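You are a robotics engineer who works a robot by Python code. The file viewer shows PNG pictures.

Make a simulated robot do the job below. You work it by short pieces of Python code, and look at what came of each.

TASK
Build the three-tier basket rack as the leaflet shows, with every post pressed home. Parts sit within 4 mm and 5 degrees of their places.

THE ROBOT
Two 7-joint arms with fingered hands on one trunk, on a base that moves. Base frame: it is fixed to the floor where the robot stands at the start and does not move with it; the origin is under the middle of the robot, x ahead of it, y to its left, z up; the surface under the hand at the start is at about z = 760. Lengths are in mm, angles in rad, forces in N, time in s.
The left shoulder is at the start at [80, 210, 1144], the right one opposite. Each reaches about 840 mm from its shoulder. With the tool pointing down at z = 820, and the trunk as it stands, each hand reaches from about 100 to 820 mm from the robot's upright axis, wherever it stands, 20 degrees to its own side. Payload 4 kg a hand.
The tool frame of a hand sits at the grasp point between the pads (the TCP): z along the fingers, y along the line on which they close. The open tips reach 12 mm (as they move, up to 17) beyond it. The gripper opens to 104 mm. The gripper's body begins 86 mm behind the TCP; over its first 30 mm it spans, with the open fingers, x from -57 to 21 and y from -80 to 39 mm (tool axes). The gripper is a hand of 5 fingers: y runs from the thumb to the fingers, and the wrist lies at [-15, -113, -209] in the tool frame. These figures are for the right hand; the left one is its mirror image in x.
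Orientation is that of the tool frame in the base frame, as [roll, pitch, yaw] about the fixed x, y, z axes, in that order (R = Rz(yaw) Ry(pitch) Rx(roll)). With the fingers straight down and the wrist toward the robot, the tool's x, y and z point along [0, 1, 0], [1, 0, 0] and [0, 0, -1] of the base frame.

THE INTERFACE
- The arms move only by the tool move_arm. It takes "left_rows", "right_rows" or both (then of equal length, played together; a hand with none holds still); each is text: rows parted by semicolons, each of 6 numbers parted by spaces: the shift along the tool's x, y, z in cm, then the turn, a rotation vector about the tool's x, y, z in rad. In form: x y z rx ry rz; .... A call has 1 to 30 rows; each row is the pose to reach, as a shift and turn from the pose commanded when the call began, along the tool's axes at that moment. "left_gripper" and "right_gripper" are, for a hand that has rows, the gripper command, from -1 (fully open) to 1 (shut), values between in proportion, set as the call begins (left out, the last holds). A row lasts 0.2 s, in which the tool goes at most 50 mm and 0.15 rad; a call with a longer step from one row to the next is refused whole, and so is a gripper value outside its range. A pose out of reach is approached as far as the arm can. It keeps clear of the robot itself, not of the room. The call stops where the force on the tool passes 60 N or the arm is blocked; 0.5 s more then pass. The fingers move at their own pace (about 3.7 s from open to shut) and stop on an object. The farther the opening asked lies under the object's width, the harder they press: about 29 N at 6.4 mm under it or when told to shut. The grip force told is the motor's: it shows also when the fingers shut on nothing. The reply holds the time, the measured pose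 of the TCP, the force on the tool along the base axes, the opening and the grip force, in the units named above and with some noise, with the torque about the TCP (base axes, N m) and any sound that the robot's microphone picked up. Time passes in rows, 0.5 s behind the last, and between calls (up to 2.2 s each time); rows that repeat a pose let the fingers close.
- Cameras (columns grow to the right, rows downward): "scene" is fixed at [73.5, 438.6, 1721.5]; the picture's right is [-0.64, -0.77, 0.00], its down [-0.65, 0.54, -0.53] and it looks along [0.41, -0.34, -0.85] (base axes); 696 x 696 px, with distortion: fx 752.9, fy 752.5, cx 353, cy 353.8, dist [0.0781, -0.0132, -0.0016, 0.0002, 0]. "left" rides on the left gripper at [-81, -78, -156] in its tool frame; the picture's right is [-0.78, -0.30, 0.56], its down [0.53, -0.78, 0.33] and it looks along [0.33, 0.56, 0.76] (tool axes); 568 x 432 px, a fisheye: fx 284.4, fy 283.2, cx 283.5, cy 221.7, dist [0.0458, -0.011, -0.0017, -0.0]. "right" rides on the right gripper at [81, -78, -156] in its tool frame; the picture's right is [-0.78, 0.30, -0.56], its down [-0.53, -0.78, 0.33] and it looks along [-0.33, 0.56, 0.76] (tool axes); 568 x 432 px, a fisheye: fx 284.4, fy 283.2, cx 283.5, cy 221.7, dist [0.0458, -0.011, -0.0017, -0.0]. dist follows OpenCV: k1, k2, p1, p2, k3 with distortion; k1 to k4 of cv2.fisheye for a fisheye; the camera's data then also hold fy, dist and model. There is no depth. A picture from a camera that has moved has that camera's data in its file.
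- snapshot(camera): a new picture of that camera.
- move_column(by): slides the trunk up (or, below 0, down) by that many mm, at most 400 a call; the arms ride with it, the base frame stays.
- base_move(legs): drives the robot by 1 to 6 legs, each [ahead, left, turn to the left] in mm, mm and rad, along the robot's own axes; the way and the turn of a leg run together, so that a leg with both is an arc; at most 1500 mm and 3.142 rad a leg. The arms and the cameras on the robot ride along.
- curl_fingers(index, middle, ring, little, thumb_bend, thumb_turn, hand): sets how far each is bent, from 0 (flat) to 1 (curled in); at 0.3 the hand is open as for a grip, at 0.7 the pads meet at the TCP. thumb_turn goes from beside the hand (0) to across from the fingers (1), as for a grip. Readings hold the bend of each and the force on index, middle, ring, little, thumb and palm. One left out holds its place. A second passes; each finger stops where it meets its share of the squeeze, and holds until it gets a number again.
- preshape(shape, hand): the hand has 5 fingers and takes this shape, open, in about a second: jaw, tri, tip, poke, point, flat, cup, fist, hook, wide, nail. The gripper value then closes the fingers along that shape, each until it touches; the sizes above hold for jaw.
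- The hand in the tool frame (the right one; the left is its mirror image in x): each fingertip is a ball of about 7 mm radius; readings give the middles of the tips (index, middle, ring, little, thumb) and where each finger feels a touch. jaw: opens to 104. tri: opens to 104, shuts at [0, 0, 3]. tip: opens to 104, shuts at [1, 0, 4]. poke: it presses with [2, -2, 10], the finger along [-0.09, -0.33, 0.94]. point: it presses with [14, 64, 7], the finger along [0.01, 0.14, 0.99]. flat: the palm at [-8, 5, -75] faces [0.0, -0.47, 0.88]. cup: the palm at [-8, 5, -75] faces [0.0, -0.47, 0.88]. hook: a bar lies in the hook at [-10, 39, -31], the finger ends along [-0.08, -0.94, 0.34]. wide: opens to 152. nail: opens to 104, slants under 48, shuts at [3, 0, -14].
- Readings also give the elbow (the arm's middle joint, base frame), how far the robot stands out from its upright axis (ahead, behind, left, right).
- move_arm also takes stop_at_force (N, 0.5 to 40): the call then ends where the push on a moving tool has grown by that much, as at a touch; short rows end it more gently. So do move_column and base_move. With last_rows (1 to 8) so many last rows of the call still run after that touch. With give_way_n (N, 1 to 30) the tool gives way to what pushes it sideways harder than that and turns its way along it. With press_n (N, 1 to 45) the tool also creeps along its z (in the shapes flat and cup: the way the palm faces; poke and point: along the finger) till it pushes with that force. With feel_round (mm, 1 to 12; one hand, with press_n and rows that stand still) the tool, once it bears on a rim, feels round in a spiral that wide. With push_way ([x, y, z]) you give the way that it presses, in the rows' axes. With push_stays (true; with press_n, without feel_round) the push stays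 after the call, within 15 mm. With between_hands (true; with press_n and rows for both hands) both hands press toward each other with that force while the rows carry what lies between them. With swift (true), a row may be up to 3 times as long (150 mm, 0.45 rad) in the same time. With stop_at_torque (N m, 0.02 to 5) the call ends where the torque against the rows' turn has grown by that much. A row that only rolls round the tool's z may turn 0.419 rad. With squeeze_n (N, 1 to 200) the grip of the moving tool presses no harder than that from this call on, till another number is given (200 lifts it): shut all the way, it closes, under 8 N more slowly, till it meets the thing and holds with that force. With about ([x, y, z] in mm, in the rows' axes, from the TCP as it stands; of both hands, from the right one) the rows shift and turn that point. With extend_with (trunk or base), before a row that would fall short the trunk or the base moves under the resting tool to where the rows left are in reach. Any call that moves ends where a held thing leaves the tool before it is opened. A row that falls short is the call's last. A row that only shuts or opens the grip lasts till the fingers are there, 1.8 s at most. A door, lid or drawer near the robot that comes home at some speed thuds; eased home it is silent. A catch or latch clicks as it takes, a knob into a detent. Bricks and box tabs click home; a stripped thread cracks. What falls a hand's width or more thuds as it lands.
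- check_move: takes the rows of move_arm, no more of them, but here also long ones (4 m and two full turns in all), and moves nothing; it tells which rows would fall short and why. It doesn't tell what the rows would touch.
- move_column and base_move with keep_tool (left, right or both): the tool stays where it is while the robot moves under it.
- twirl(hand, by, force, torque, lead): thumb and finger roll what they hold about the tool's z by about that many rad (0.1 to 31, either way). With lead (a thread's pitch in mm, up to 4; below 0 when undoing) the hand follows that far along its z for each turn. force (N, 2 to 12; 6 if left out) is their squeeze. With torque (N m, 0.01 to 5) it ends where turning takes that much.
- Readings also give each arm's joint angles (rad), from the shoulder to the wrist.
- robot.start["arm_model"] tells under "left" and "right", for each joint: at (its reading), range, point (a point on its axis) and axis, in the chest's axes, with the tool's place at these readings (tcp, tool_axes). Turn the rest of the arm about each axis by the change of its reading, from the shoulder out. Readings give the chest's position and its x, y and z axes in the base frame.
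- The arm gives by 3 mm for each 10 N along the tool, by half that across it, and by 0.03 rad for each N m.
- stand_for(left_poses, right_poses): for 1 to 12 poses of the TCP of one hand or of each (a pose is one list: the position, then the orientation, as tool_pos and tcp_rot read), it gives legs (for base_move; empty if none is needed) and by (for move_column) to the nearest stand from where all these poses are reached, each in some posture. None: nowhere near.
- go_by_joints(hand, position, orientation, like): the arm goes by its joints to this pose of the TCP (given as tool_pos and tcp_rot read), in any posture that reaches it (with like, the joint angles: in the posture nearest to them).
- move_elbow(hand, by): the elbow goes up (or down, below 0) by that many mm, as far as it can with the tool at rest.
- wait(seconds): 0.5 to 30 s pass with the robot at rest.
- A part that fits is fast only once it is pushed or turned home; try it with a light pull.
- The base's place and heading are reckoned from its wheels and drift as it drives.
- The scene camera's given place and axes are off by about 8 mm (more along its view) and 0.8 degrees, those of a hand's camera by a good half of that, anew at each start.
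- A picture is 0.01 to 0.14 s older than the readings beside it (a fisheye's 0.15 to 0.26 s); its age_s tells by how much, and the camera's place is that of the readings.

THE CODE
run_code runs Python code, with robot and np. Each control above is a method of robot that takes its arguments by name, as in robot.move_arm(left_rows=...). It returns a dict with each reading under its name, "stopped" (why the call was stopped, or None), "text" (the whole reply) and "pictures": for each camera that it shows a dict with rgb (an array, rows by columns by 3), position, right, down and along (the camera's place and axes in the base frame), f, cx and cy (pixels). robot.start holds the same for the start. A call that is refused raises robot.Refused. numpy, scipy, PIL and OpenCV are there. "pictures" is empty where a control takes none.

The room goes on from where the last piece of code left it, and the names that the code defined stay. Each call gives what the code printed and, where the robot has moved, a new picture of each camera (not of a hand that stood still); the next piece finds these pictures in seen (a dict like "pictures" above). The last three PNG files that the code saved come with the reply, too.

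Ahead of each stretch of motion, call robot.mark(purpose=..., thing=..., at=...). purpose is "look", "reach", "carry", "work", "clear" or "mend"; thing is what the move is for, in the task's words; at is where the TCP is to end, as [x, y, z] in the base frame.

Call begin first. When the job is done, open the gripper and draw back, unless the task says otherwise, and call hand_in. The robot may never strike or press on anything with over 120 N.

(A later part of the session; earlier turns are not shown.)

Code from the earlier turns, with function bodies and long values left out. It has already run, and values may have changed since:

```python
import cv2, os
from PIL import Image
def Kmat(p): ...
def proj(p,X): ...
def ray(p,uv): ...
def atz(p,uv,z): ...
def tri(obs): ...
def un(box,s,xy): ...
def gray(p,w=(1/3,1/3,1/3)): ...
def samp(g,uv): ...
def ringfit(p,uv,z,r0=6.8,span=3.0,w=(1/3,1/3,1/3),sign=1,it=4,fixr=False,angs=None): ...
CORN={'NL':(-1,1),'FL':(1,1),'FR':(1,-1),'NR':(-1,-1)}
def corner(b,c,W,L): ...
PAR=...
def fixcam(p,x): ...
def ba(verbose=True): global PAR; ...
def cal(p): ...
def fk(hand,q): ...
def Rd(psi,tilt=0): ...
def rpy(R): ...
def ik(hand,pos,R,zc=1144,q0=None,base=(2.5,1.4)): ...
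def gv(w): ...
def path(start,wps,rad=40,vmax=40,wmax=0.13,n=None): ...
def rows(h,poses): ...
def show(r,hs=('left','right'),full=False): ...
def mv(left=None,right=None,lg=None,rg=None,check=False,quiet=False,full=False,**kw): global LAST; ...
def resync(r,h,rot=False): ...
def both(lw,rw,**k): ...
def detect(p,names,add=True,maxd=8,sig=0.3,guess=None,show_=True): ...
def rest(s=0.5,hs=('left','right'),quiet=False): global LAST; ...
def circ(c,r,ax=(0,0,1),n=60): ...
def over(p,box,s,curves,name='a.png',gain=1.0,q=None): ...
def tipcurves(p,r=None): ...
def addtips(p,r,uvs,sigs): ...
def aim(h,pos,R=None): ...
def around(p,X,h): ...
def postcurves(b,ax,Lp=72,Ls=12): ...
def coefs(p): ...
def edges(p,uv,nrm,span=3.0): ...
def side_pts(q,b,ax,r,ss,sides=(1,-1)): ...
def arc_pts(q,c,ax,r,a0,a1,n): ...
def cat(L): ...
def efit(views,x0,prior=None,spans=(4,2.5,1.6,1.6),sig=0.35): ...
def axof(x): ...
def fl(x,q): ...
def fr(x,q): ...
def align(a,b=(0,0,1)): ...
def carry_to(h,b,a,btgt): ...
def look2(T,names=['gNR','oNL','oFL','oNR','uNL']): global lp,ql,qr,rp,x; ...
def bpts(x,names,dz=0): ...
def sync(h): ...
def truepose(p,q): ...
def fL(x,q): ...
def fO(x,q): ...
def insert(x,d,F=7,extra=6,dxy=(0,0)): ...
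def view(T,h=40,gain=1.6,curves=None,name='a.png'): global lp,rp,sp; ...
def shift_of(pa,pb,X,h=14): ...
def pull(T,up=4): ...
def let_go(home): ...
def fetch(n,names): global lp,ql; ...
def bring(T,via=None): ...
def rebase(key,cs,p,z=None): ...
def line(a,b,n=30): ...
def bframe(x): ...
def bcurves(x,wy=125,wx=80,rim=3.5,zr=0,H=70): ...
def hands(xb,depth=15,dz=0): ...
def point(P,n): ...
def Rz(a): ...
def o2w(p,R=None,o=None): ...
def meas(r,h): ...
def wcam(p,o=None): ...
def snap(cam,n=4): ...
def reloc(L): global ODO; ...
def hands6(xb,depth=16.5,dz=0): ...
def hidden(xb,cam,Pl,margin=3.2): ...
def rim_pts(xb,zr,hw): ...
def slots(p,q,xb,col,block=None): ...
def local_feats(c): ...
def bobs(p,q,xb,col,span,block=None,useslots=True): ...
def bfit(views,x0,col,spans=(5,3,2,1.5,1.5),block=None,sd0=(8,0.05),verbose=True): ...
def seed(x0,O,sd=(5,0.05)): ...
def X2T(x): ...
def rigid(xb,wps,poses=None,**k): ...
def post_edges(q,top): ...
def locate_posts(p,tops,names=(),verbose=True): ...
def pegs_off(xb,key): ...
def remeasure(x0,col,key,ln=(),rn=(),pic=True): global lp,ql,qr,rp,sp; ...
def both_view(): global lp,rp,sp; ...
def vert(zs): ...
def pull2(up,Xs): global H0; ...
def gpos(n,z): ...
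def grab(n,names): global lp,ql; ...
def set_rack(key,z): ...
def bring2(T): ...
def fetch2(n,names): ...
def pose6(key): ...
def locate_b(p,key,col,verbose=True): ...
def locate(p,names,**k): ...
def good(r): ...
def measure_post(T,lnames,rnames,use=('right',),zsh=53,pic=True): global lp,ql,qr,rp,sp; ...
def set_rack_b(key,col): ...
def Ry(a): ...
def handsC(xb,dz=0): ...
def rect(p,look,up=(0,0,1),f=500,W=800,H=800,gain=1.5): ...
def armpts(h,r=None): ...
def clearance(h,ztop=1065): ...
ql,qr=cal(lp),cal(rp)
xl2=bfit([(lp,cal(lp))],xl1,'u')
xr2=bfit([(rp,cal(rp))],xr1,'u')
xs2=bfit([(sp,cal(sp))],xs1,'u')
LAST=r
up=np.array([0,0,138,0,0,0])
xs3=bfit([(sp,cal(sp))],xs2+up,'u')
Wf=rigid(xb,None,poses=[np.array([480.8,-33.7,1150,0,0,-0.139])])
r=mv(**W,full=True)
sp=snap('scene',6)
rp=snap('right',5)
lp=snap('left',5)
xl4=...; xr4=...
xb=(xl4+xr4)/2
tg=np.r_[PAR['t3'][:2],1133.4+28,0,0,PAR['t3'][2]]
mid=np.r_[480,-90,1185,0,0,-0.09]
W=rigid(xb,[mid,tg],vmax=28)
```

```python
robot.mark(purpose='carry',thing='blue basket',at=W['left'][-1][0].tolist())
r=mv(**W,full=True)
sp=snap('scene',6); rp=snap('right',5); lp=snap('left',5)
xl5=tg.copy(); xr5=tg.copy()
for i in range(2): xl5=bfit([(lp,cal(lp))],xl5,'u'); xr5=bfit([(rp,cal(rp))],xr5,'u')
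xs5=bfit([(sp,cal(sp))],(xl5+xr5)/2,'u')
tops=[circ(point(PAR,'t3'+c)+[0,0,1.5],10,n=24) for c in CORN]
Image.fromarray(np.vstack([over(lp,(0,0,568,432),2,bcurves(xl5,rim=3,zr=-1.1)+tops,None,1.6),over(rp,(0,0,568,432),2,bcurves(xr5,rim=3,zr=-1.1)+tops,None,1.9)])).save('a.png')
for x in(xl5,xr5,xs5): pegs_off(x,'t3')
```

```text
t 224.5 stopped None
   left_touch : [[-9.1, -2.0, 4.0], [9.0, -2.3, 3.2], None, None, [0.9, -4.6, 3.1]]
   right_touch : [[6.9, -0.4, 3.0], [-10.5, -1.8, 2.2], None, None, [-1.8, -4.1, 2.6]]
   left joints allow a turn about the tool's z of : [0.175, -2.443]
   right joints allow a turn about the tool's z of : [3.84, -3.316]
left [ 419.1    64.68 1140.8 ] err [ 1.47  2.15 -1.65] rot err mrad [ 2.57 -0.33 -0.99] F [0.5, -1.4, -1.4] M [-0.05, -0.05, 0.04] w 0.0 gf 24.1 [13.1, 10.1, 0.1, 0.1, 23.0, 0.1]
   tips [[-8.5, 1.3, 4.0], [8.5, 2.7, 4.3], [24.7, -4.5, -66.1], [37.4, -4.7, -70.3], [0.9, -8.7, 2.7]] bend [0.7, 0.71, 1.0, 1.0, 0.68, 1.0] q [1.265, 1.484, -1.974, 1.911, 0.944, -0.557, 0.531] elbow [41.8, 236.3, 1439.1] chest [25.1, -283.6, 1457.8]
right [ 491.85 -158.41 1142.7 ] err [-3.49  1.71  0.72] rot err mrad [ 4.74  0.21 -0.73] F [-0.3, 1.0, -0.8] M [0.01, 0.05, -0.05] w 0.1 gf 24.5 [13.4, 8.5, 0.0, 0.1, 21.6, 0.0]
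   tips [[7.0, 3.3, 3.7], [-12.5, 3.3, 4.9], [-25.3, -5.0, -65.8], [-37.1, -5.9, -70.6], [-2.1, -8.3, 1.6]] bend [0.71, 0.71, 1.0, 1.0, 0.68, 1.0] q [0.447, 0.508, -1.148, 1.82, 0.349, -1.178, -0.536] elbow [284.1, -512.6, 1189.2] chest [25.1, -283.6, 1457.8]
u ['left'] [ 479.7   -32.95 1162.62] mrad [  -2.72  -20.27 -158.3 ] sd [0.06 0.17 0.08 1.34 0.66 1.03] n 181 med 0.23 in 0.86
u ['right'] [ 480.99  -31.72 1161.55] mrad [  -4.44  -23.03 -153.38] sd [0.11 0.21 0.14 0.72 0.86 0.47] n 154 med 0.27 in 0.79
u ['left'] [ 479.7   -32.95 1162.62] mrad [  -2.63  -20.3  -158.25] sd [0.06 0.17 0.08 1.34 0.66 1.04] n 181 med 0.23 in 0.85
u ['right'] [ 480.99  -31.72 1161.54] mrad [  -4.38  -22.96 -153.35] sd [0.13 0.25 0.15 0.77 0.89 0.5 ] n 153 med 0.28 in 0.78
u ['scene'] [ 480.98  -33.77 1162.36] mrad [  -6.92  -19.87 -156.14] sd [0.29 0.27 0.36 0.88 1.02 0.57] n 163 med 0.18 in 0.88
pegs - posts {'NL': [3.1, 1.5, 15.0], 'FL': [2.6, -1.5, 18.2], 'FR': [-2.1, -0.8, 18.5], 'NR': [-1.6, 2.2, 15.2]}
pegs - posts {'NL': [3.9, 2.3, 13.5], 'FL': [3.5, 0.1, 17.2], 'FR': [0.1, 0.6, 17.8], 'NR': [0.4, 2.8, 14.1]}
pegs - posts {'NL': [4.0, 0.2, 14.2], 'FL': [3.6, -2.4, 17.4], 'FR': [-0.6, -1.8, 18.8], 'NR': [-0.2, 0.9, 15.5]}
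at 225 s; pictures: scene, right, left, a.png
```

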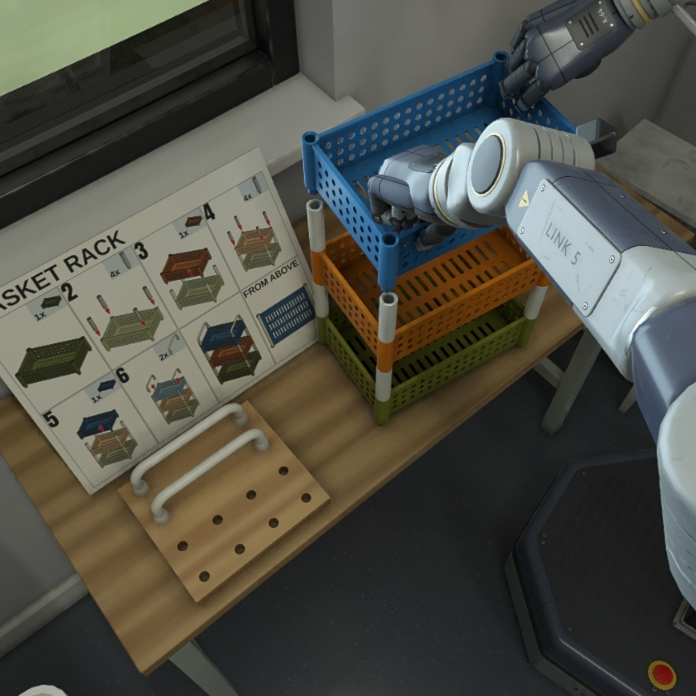

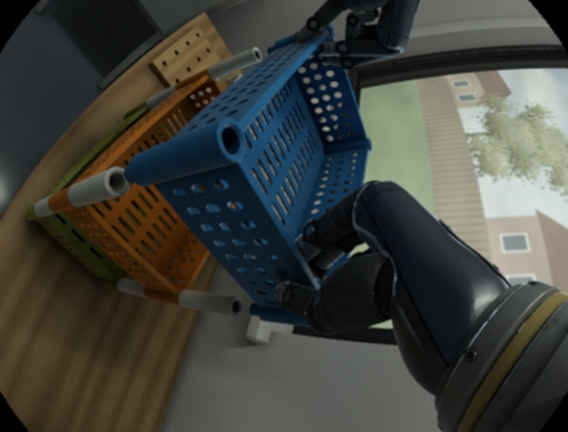

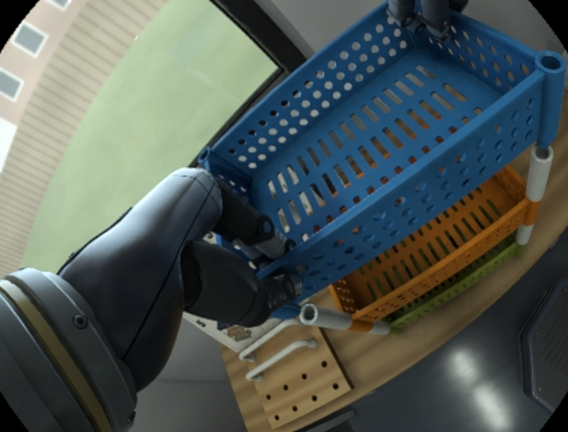

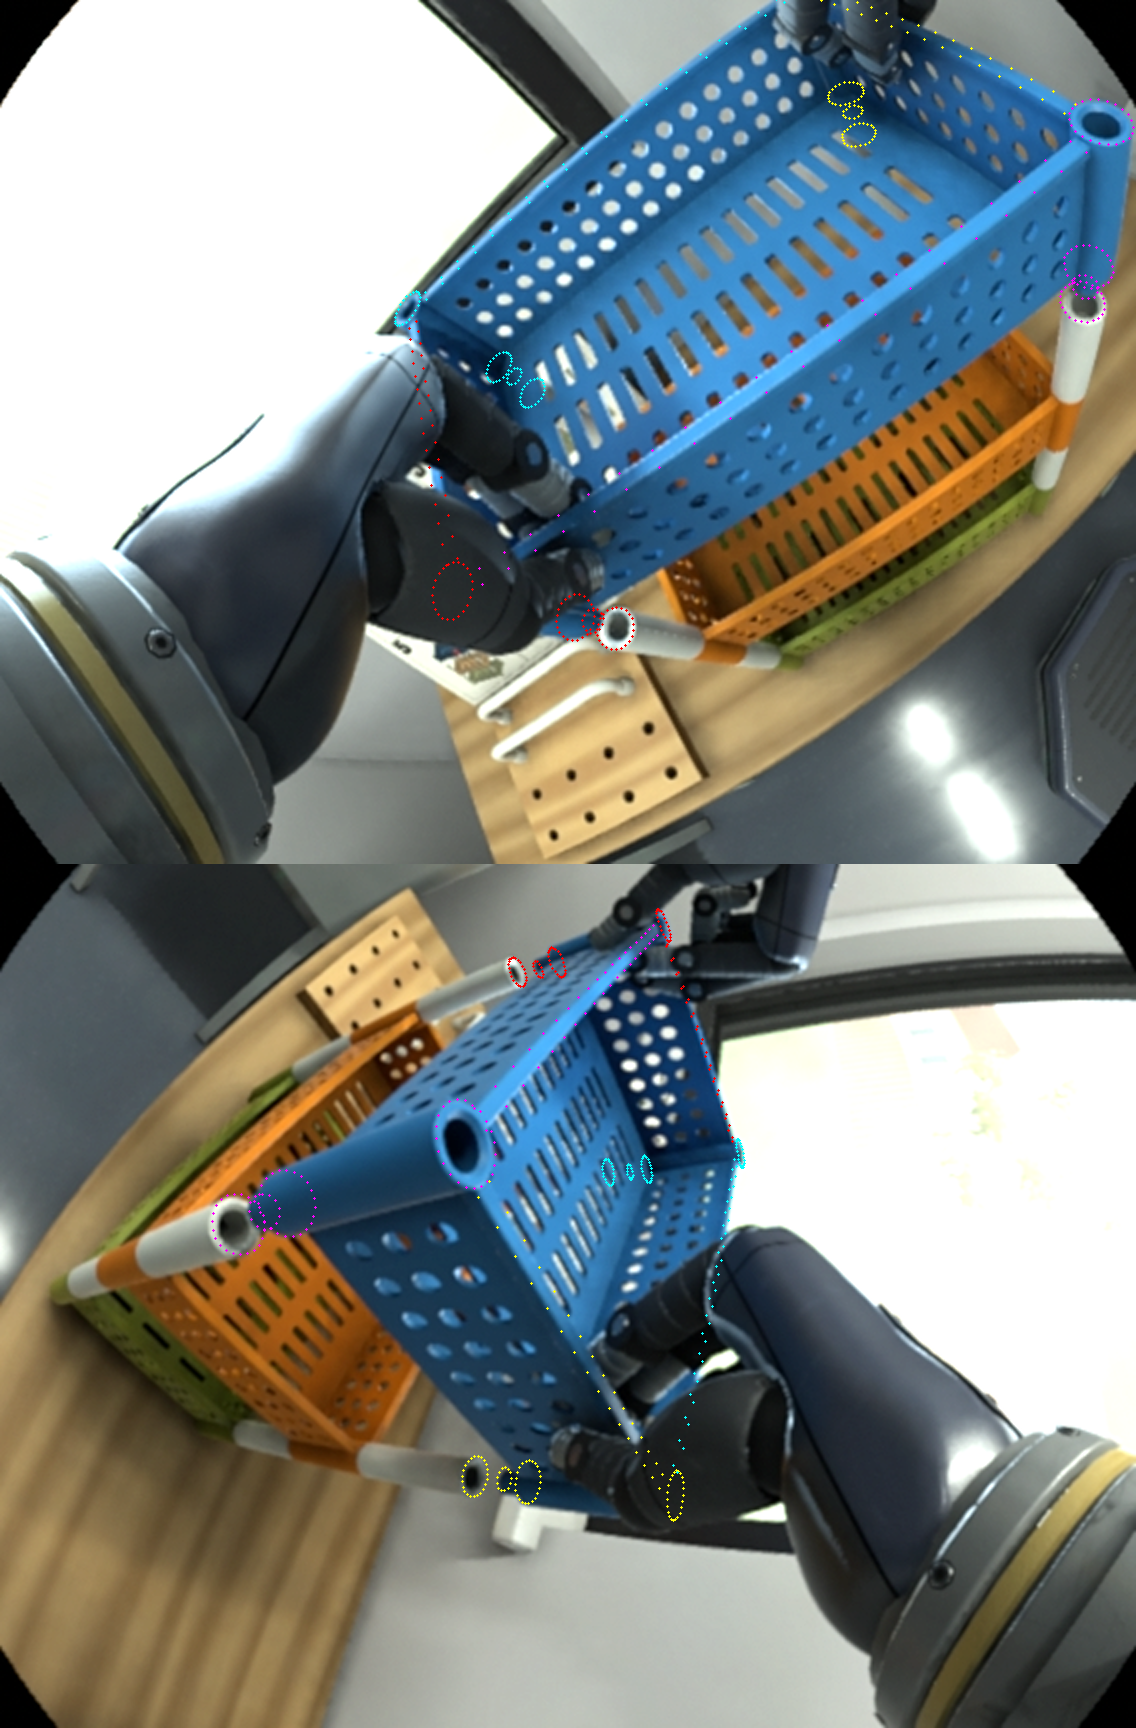

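```python
def remeasure2(x0,col='u',key='t3',ln=('t3NL',),rn=(),pic=True):
    global sp,rp,lp,ql,qr,XS
    sp=snap('scene',6); rp=snap('right',5); lp=snap('left',5)
    ql=locate_posts(lp,[point(PAR,key+'NL'),point(PAR,key+'NR')],ln); qr=locate_posts(rp,[point(PAR,key+'NR'),point(PAR,key+'FR'),point(PAR,key+'NL')],rn)
    xs_=bfit([(sp,cal(sp))],x0,col)
    xl=bfit([(lp,ql)],xs_,col); xr=bfit([(rp,qr)],xs_,col)
    xb=bfit([(lp,ql),(rp,qr),(sp,cal(sp))],(xl+xr+xs_)/3,col,spans=(3,2,1.5))
    for xx in(xl,xr,xs_,xb): pegs_off(xx,key)
    XS=(xl,xr,xs_,xb)
    if pic:
        ims=[]
        for p,q,c,hh,g in[(lp,ql,'NL',25,1.5),(lp,ql,'NR',25,1.5),(rp,qr,'NR',30,1.8),(rp,qr,'FR',25,2.0),(sp,cal(sp),'NL',25,1.5),(sp,cal(sp),'FL',25,1.5)]:
            T=point(PAR,key+c); u=proj(q,T+[0,0,5])[0]; H,W_=p['rgb'].shape[:2]; u=np.clip(u,hh,[W_-hh,H-hh]); x0_,y0_=int(u[0]-hh),int(u[1]-hh)
            ims.append(cv2.resize(over(p,(x0_,y0_,x0_+2*hh,y0_+2*hh),9,[circ(T+[0,0,1.5],10,n=16)],None,g,q=q),(450,450)))
        Image.fromarray(np.vstack([np.hstack(ims[:3]),np.hstack(ims[3:])])).save('a.png')
    return xb
xb=remeasure2(xs5)
```

```text
left on posts [] shift [ 1.13 -1.03  0.88] mrad [-5.46 -2.3  -0.69] med 0.18910533546734304
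right on posts [] shift [-0.04  1.36  0.24] mrad [-2.2  -0.31  0.98] med 0.1958798065819563
u ['scene'] [ 481.03  -33.79 1162.32] mrad [  -7.01  -19.66 -156.35] sd [0.28 0.27 0.36 0.87 1.03 0.57] n 163 med 0.19 in 0.87
u ['left'] [ 480.7   -32.78 1163.07] mrad [  -0.1   -17.77 -153.93] sd [0.06 0.17 0.09 1.33 0.67 1.05] n 181 med 0.27 in 0.85
u ['right'] [ 481.43  -30.73 1161.65] mrad [  -4.85  -22.86 -155.68] sd [0.14 0.26 0.16 0.83 0.93 0.51] n 153 med 0.25 in 0.79
u ['left', 'right', 'scene'] [ 480.37  -32.69 1163.29] mrad [  -2.91  -19.38 -155.24] sd [0.05 0.04 0.04 0.38 0.44 0.34] n 477 med 0.32 in 0.79
pegs - posts {'NL': [3.3, 1.7, 15.9], 'FL': [2.9, -0.6, 18.8], 'FR': [-0.7, -0.1, 18.4], 'NR': [-0.3, 2.2, 15.6]}
pegs - posts {'NL': [4.6, 3.4, 13.5], 'FL': [4.2, 0.8, 17.2], 'FR': [0.2, 1.4, 18.0], 'NR': [0.6, 4.0, 14.3]}
pegs - posts {'NL': [4.1, 0.2, 14.1], 'FL': [3.6, -2.5, 17.4], 'FR': [-0.6, -1.8, 18.7], 'NR': [-0.2, 0.8, 15.5]}
pegs - posts {'NL': [3.2, 1.6, 15.7], 'FL': [2.8, -0.9, 18.8], 'FR': [-1.1, -0.3, 19.1], 'NR': [-0.7, 2.2, 16.0]}
at 225 s; pictures: a.png
```

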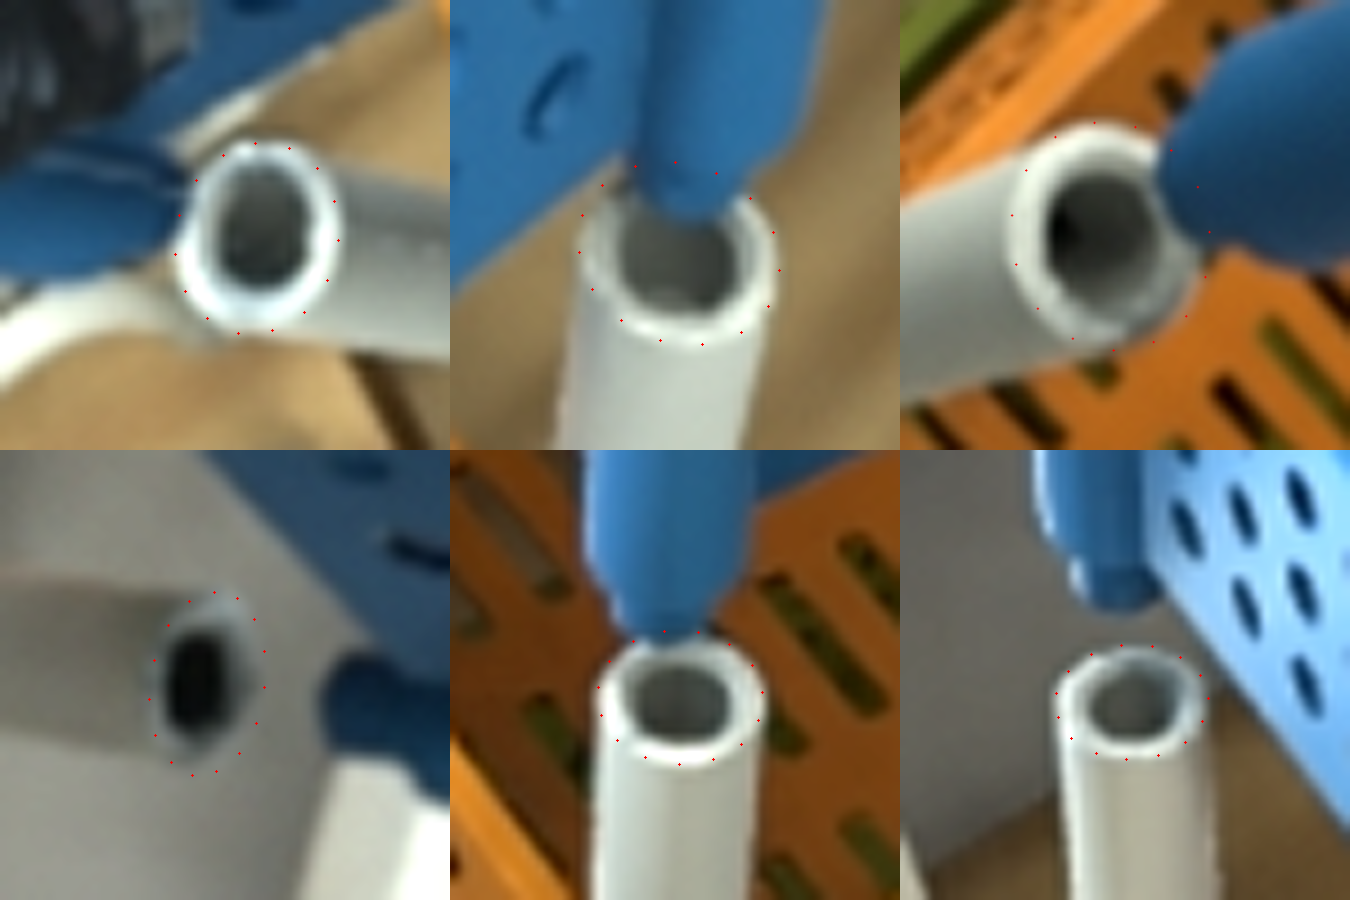

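```python
sync('left'); sync('right')
xb0=(XS[0]+XS[2]+XS[3])/3
tg=np.r_[PAR['t3'][:2],1063.4+1.5+81+4,0,0,PAR['t3'][2]]
W=rigid(xb0,[tg],vmax=8); W={h:v+[v[-1]] for h,v in W.items()}
r=mv(**W)
xb=remeasure2(tg)
```

```text
t 225.5 stopped None
   left_touch : [[-8.4, -0.8, 3.7], [9.2, -2.3, 2.8], None, None, [0.7, -4.3, 2.8]]
   right_touch : [[6.4, -1.2, 4.1], [-11.3, -1.6, 3.0], None, None, [-2.5, -4.0, 3.4]]
   left joints allow a turn about the tool's z of : [0.175, -2.443]
   right joints allow a turn about the tool's z of : [3.84, -3.316]
left [ 417.6    61.68 1129.5 ] err [ 0.29 -1.52  0.07] rot err mrad [-5.84 -1.26 -4.23] F [0.3, -3.9, -0.6] M [-0.08, -0.03, 0.03] w 0.0 gf 24.7 [12.6, 10.8, 0.0, 0.0, 21.9, 0.1]
right [ 494.15 -158.81 1130.  ] err [ 0.57 -0.1   1.1 ] rot err mrad [ 0.93 -6.07  0.6 ] F [-1.0, 3.1, -1.3] M [0.05, 0.04, -0.03] w 0.1 gf 24.5 [13.8, 9.8, 0.0, 0.0, 20.7, 0.0]
left on posts ['t3NL'] shift [ 0.28 -0.67  0.56] mrad [ 1.52 -2.37 -1.44] med 0.18634891518273428
right on posts [] shift [-1.28 -0.25 -0.11] mrad [-4.19  0.24  1.61] med 0.20877944970818854
u ['scene'] [ 480.93  -34.32 1150.17] mrad [  -2.13   -7.98 -134.67] sd [0.28 0.25 0.35 0.81 0.98 0.54] n 159 med 0.11 in 0.88
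u ['left'] [ 481.1   -33.91 1151.85] mrad [  -2.46   -7.32 -135.82] sd [0.06 0.18 0.09 1.34 0.67 1.07] n 185 med 0.24 in 0.85
u ['right'] [ 481.79  -32.66 1151.02] mrad [  -4.8   -13.02 -136.3 ] sd [0.14 0.27 0.18 0.77 1.04 0.52] n 153 med 0.33 in 0.76
u ['left', 'right', 'scene'] [ 480.97  -33.79 1151.47] mrad [  -3.87   -4.82 -134.27] sd [0.04 0.04 0.05 0.45 0.56 0.35] n 487 med 0.36 in 0.75
pegs - posts {'NL': [0.4, -0.7, 5.1], 'FL': [0.4, -0.1, 6.3], 'FR': [1.3, -0.3, 6.8], 'NR': [1.2, -0.8, 5.6]}
pegs - posts {'NL': [1.6, 0.4, 3.6], 'FL': [1.6, 0.9, 5.7], 'FR': [2.4, 0.8, 6.7], 'NR': [2.3, 0.3, 4.6]}
pegs - posts {'NL': [0.1, -1.2, 3.4], 'FL': [0.2, -0.4, 4.7], 'FR': [1.4, -0.6, 5.1], 'NR': [1.3, -1.3, 3.8]}
pegs - posts {'NL': [-0.2, -0.8, 4.7], 'FL': [-0.1, 0.0, 5.5], 'FR': [1.2, -0.1, 6.4], 'NR': [1.1, -0.9, 5.6]}
at 226 s; pictures: scene, right, left, a.png
```

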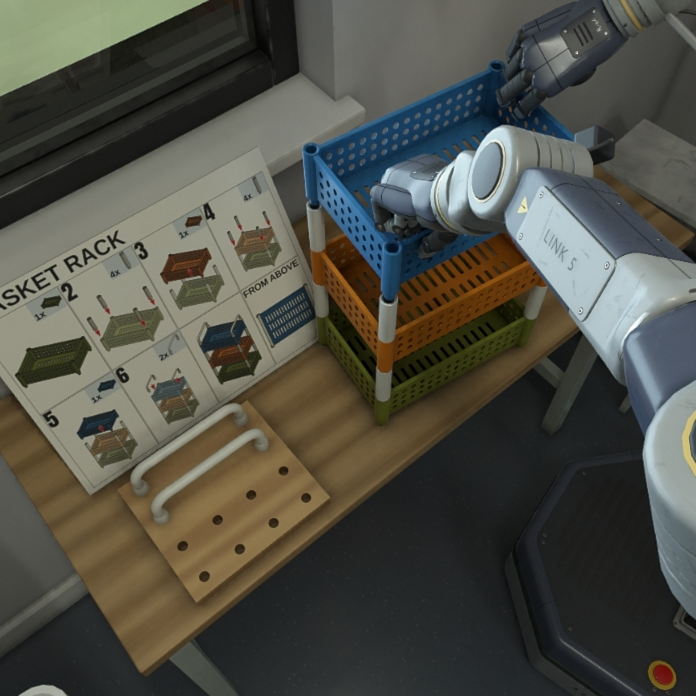

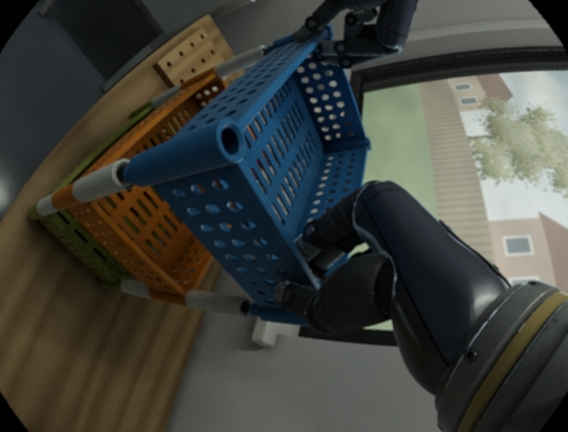

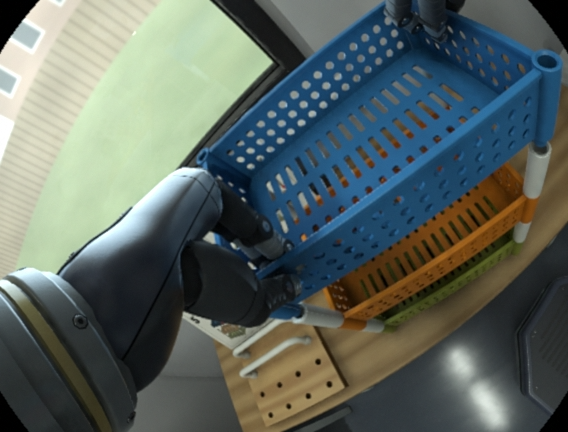

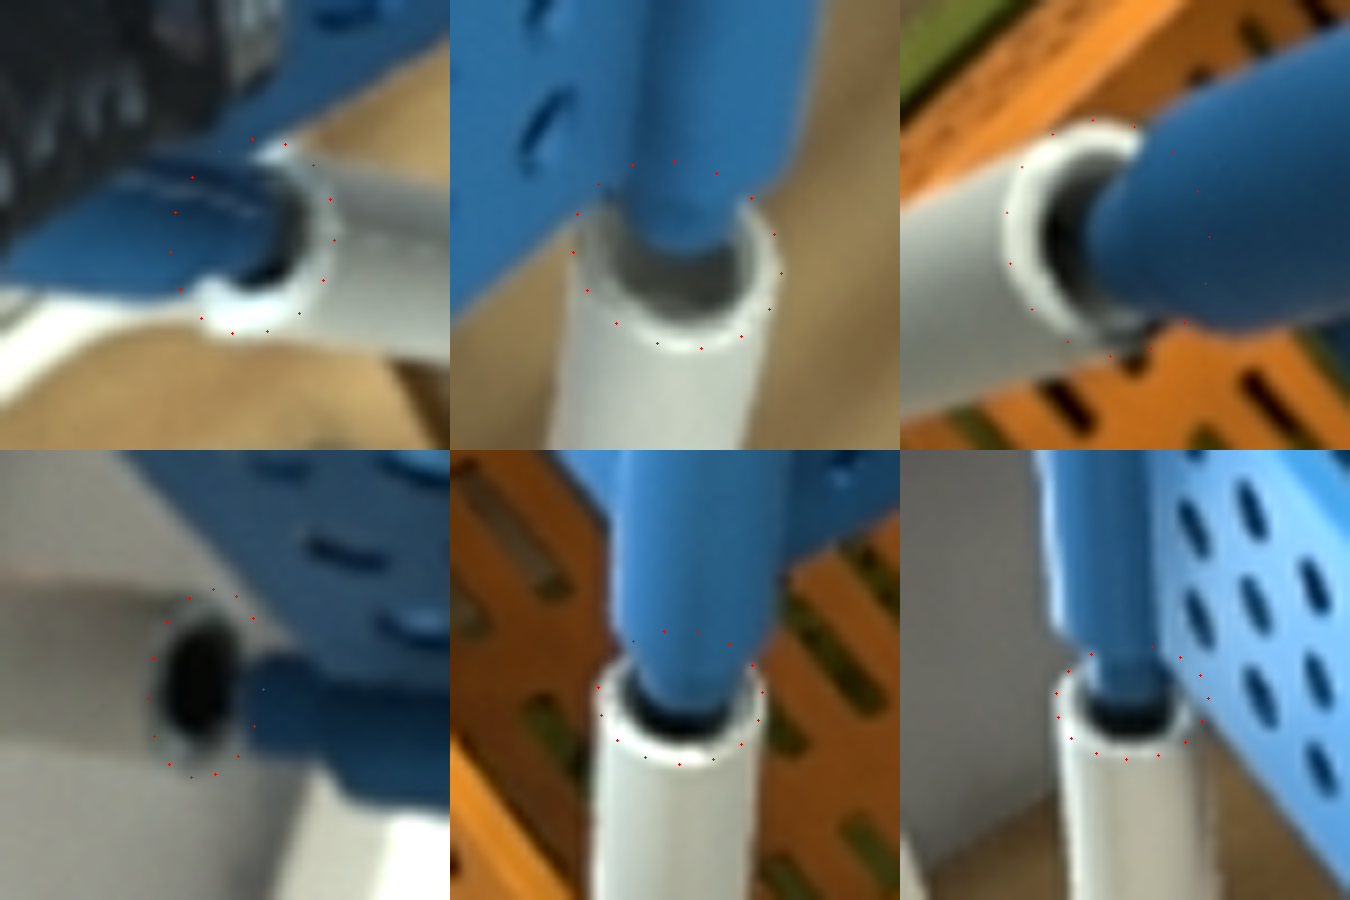

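```python
sync('left'); sync('right')
xb0=(XS[0]+XS[2]+XS[3])/3
poses=[np.r_[PAR['t3'][:2],z,0,0,PAR['t3'][2]] for z in np.arange(1149,1126.5,-2)]
W=rigid(xb0,None,poses=poses)
robot.mark(purpose='carry',thing='blue basket',at=W['left'][-1][0].tolist())
r=mv(**W,stop_at_force=8)
xb=remeasure2(np.r_[PAR['t3'][:2],1135,0,0,PAR['t3'][2]],ln=())
```

```text
t 228.3 stopped stopped in row 11 (right hand): the force on the tool changed by as much as was asked; the commanded pose now lies on the row's line, as far along as the tool got
   left_touch : [[-8.2, -1.8, 3.7], [9.6, -2.1, 2.9], None, None, [0.7, -5.0, 3.2]]
   right_touch : [[7.4, -0.8, 3.5], [-9.0, -2.1, 3.7], None, None, [-2.6, -3.5, 3.0]]
   left joints allow a turn about the tool's z of : [0.175, -2.618]
   right joints allow a turn about the tool's z of : [3.84, -3.316]
   stopped in row 11 (right hand) : the force on the tool changed by as much as was asked; the commanded pose now lies on the row's line, as far along as the tool got
left [ 415.8    63.08 1112.7 ] err [-1.93  0.72  6.64] rot err mrad [1.45 3.88 6.79] F [0.3, -2.1, 0.7] M [-0.03, 0.03, 0.0] w 0.0 gf 24.0 [12.8, 10.7, 0.0, 0.0, 22.7, 0.1]
right [ 495.35 -157.81 1112.1 ] err [2.06 0.66 6.76] rot err mrad [-1.81  0.41  1.93] F [-0.7, 1.9, 1.0] M [0.05, 0.0, 0.0] w 0.1 gf 23.5 [13.2, 9.6, 0.0, 0.1, 21.2, 0.1]
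left on posts [] shift [ 3.04 -2.15  2.85] mrad [-5.97  0.24 11.82] med 0.25114187540814115
right on posts [] shift [1.78 2.83 5.06] mrad [-10.1  -20.67  -0.3 ] med 0.3140640012413972
u ['scene'] [ 481.15  -33.34 1132.98] mrad [  -0.34   -0.55 -133.9 ] sd [0.33 0.3  0.43 0.92 1.09 0.58] n 155 med 0.18 in 0.90
u ['left'] [ 481.67  -34.91 1134.96] mrad [  11.68    9.51 -137.53] sd [0.06 0.15 0.08 1.19 0.65 0.98] n 190 med 0.22 in 0.91
u ['right'] [ 482.93  -31.89 1133.72] mrad [  -8.1     9.78 -139.3 ] sd [0.14 0.22 0.15 0.74 1.05 0.58] n 138 med 0.30 in 0.71
u ['left', 'right', 'scene'] [ 481.92  -33.34 1134.07] mrad [  -6.08   16.14 -140.27] sd [0.05 0.04 0.05 0.42 0.54 0.43] n 473 med 0.42 in 0.65
pegs - posts {'NL': [-0.1, -0.4, -8.7], 'FL': [-0.1, -0.1, -10.4], 'FR': [0.4, -0.1, -13.1], 'NR': [0.3, -0.4, -11.5]}
pegs - posts {'NL': [1.2, 1.2, -12.5], 'FL': [1.2, 1.2, -14.0], 'FR': [1.3, 1.2, -11.8], 'NR': [1.3, 1.2, -10.3]}
pegs - posts {'NL': [-0.4, -0.0, -13.0], 'FL': [-0.3, 0.8, -12.9], 'FR': [1.1, 0.7, -12.8], 'NR': [1.0, -0.2, -12.9]}
pegs - posts {'NL': [-0.1, -0.0, -11.5], 'FL': [-0.2, -0.2, -14.0], 'FR': [-0.4, -0.1, -12.2], 'NR': [-0.3, 0.0, -9.7]}
at 228 s; pictures: scene, right, left, a.png
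```

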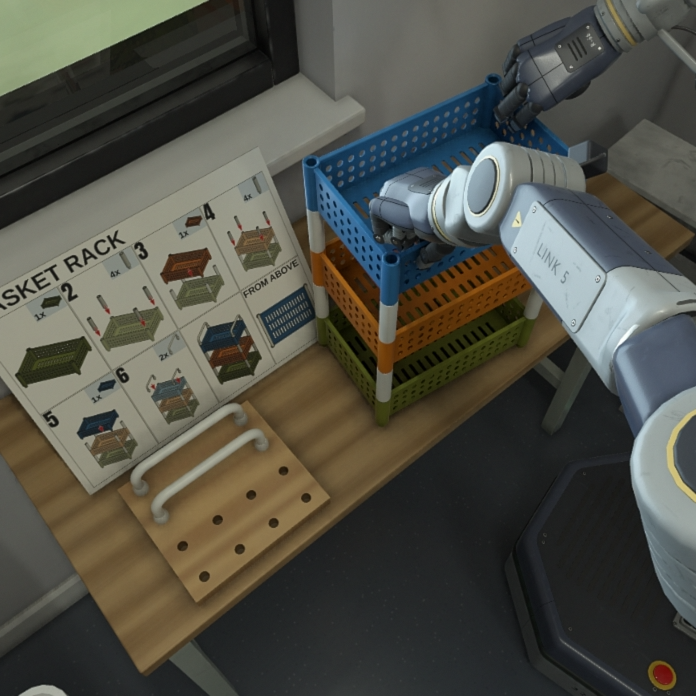

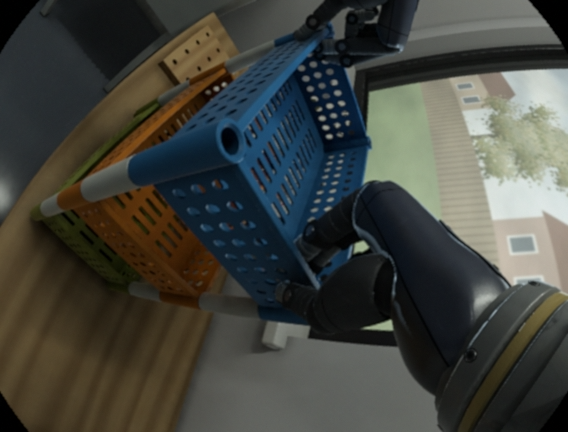

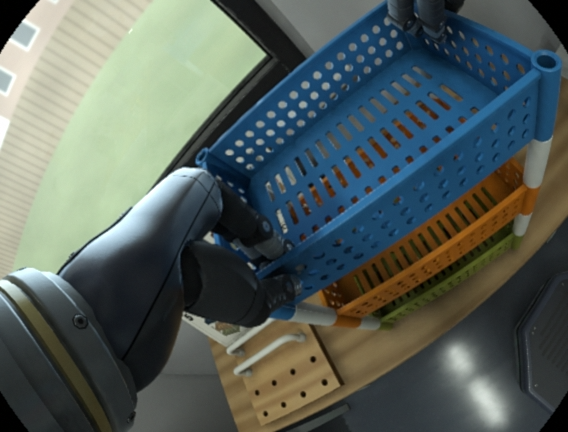

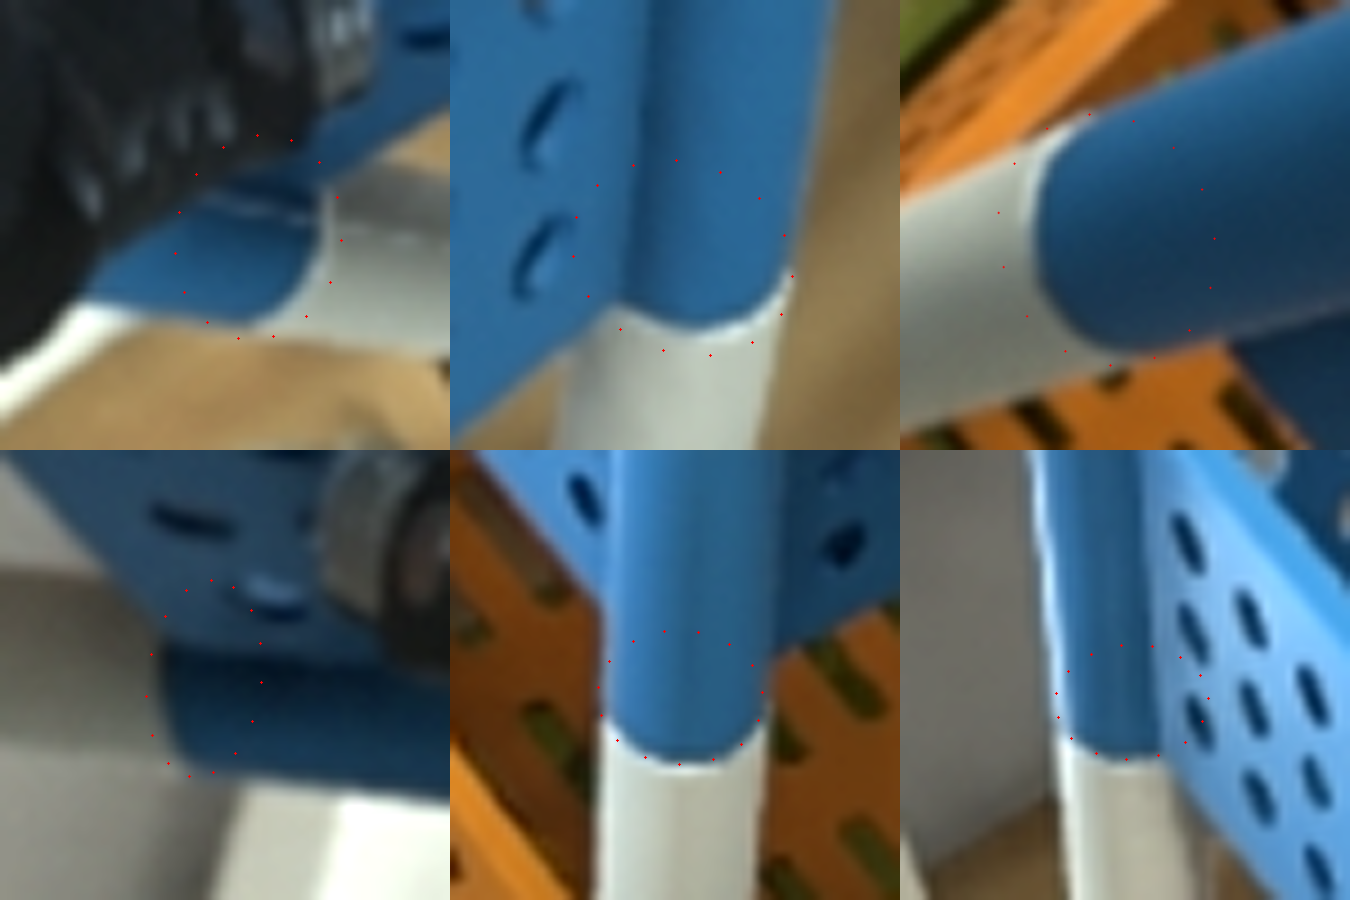

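```python
sp=snap('scene',8)
a=over(sp,(115,390,285,540),7,[],None,1.5)
b=over(lp,(215,310,325,400),10,[],None,1.2)
Image.fromarray(a).save('a.png'); Image.fromarray(b).save('b.png')
```

```text
at 228 s; pictures: a.png, b.png
```

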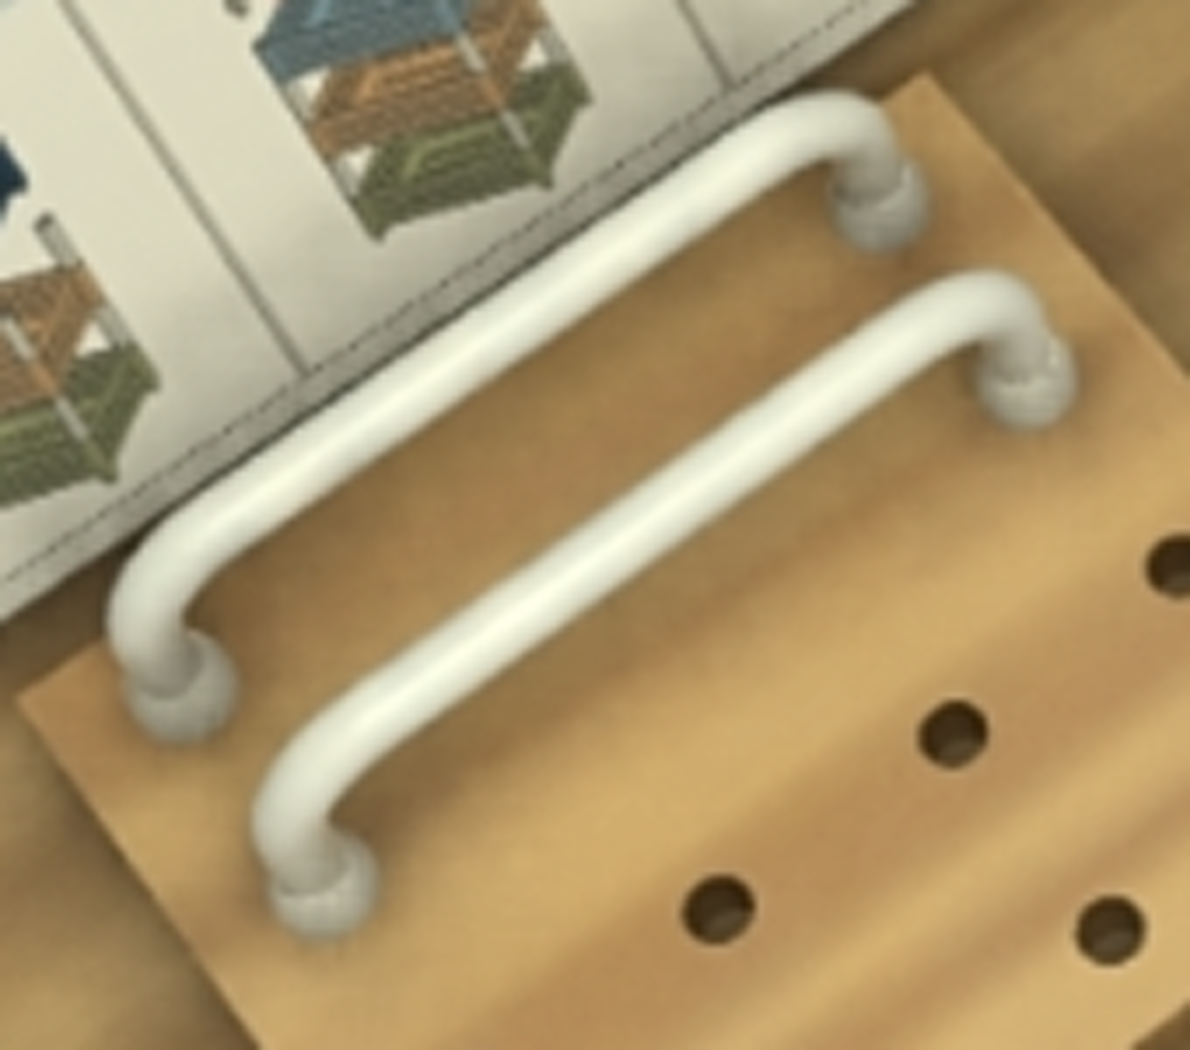

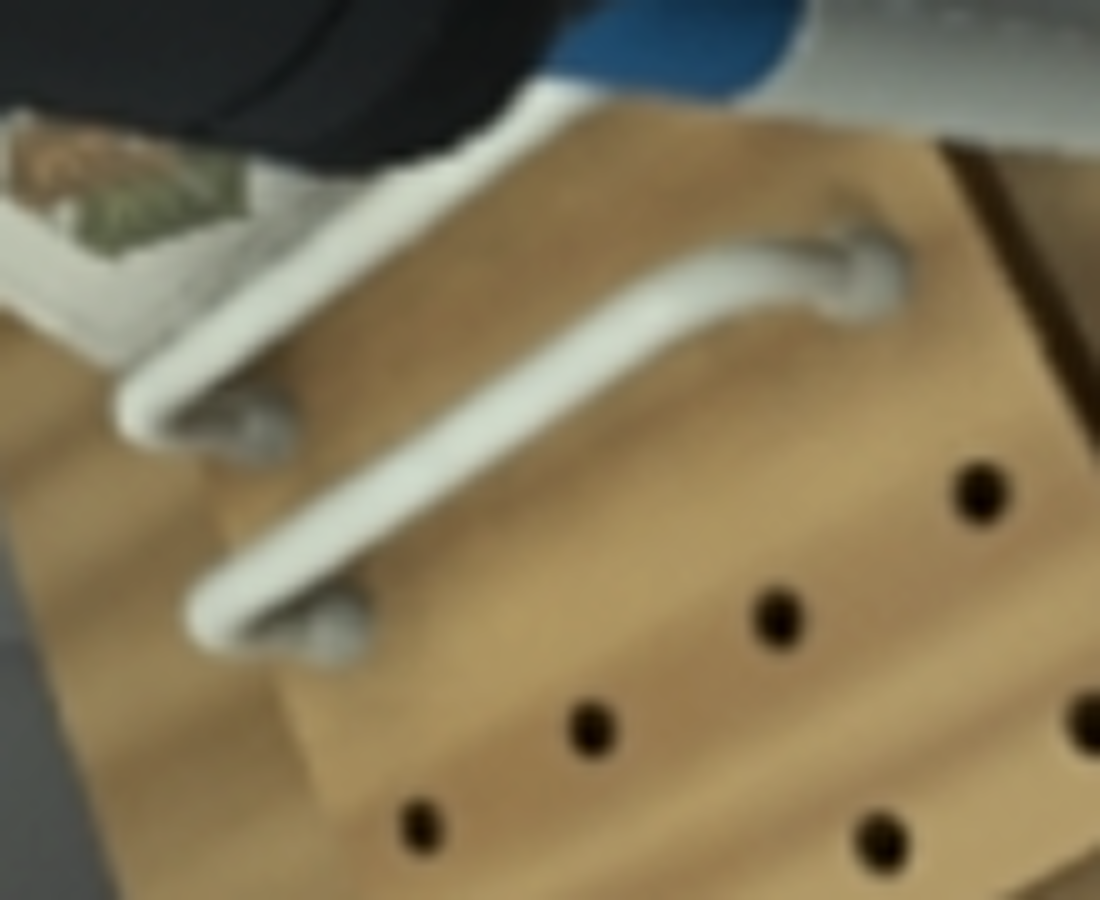

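```python
HS=np.array([45.,20.,7.,8.])  # bar axis height, bend radius, tube radius, collar height
def h_axis(S_,nb=22,na=6,nl=3):
    H,Rb,r,hc=S_; P=[];T=[]
    for s in np.linspace(-(80-Rb),80-Rb,nb): P.append([s,0,H]);T.append([1,0,0])
    for sg in(1,-1):
        for a in np.linspace(0,np.pi/2,na+1)[1:]: P.append([sg*(80-Rb+Rb*np.sin(a)),0,H-Rb+Rb*np.cos(a)]);T.append([sg*np.cos(a),0,-np.sin(a)])
        for z in np.linspace(H-Rb,hc+4,nl+1)[1:]: P.append([sg*80,0,z]);T.append([0,0,1])
    return np.array(P,float),np.array(T,float)
def h_sil(x,q,S_=None,collar=True,peg=False):
    S_=HS if S_ is None else S_
    c,R=X2T(x); P,T=h_axis(S_); P=c+P@R.T; T=T@R.T; r=S_[2]
    v=q['position']-P; v-=T*(v*T).sum(1)[:,None]; D=np.linalg.norm(v,axis=1)[:,None]; v/=D; w=np.cross(T,v); k=np.clip(r/D,0,.99); s_=np.sqrt(1-k*k)
    L=[(P+r*(k*v+sg*s_*w),T) for sg in(1,-1)]
    for sg in(1,-1):
        b=c+R@[sg*80,0,0]
        if collar: L+=[side_pts(q,b,R[:,2],10,np.array([.25,.7])*S_[3]),arc_pts(q,b,R[:,2],10,-80,80,9)]
        if peg: L+=[arc_pts(q,b-R[:,2]*11.5,R[:,2],5.6,-80,80,7)]
    return cat(L)
qs=cal(sp)
hx=[np.r_[492.3,336.4,779.03,0,0,np.pi/2],np.r_[542.3,336.4,779.03,0,0,np.pi/2]]
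def fn(x,q): return cat([h_sil(np.r_[x[4:6],779.03,0,0,x[8]],q,x[:4]),h_sil(np.r_[x[6:8],779.03,0,0,x[8]],q,x[:4])])
best=[]
for H0 in(40,45,50,55):
    x0=np.r_[H0,20,7,8,492.3,336.4,542.3,336.4,np.pi/2]
    x,sd,st=efit([(sp,qs,fn)],x0,prior=lambda x:(x-x0)/[20,10,2,1,1,1,1,1,.01]); print(x,sd,st); best.append((st[1],x))
x=max(best,key=lambda t:t[0])[1]
over(sp,(115,390,285,540),7,[fn(x,qs)[0]],'a.png',1.5);
```

```text
[ 47.45  20.4    6.34   8.   494.35 335.78 544.61 335.85   1.57] [0.31 0.42 0.04 1.   0.15 0.12 0.16 0.11 0.  ] (np.float64(0.10080430601986583), np.float64(0.9502262443438914), 221)
[ 47.46  20.38   6.33   8.   494.35 335.78 544.61 335.85   1.57] [0.31 0.42 0.04 1.   0.15 0.12 0.16 0.11 0.  ] (np.float64(0.09930639293683975), np.float64(0.9457013574660633), 221)
[ 47.48  20.39   6.33   8.   494.33 335.78 544.61 335.85   1.57] [0.31 0.42 0.04 1.   0.15 0.12 0.16 0.11 0.  ] (np.float64(0.10247715636971974), np.float64(0.9547511312217195), 221)
[ 47.48  20.42   6.33   8.   494.33 335.78 544.61 335.84   1.57] [0.31 0.42 0.04 1.   0.15 0.12 0.16 0.11 0.  ] (np.float64(0.10326305365451643), np.float64(0.9502262443438914), 221)
at 228 s; pictures: a.png
```

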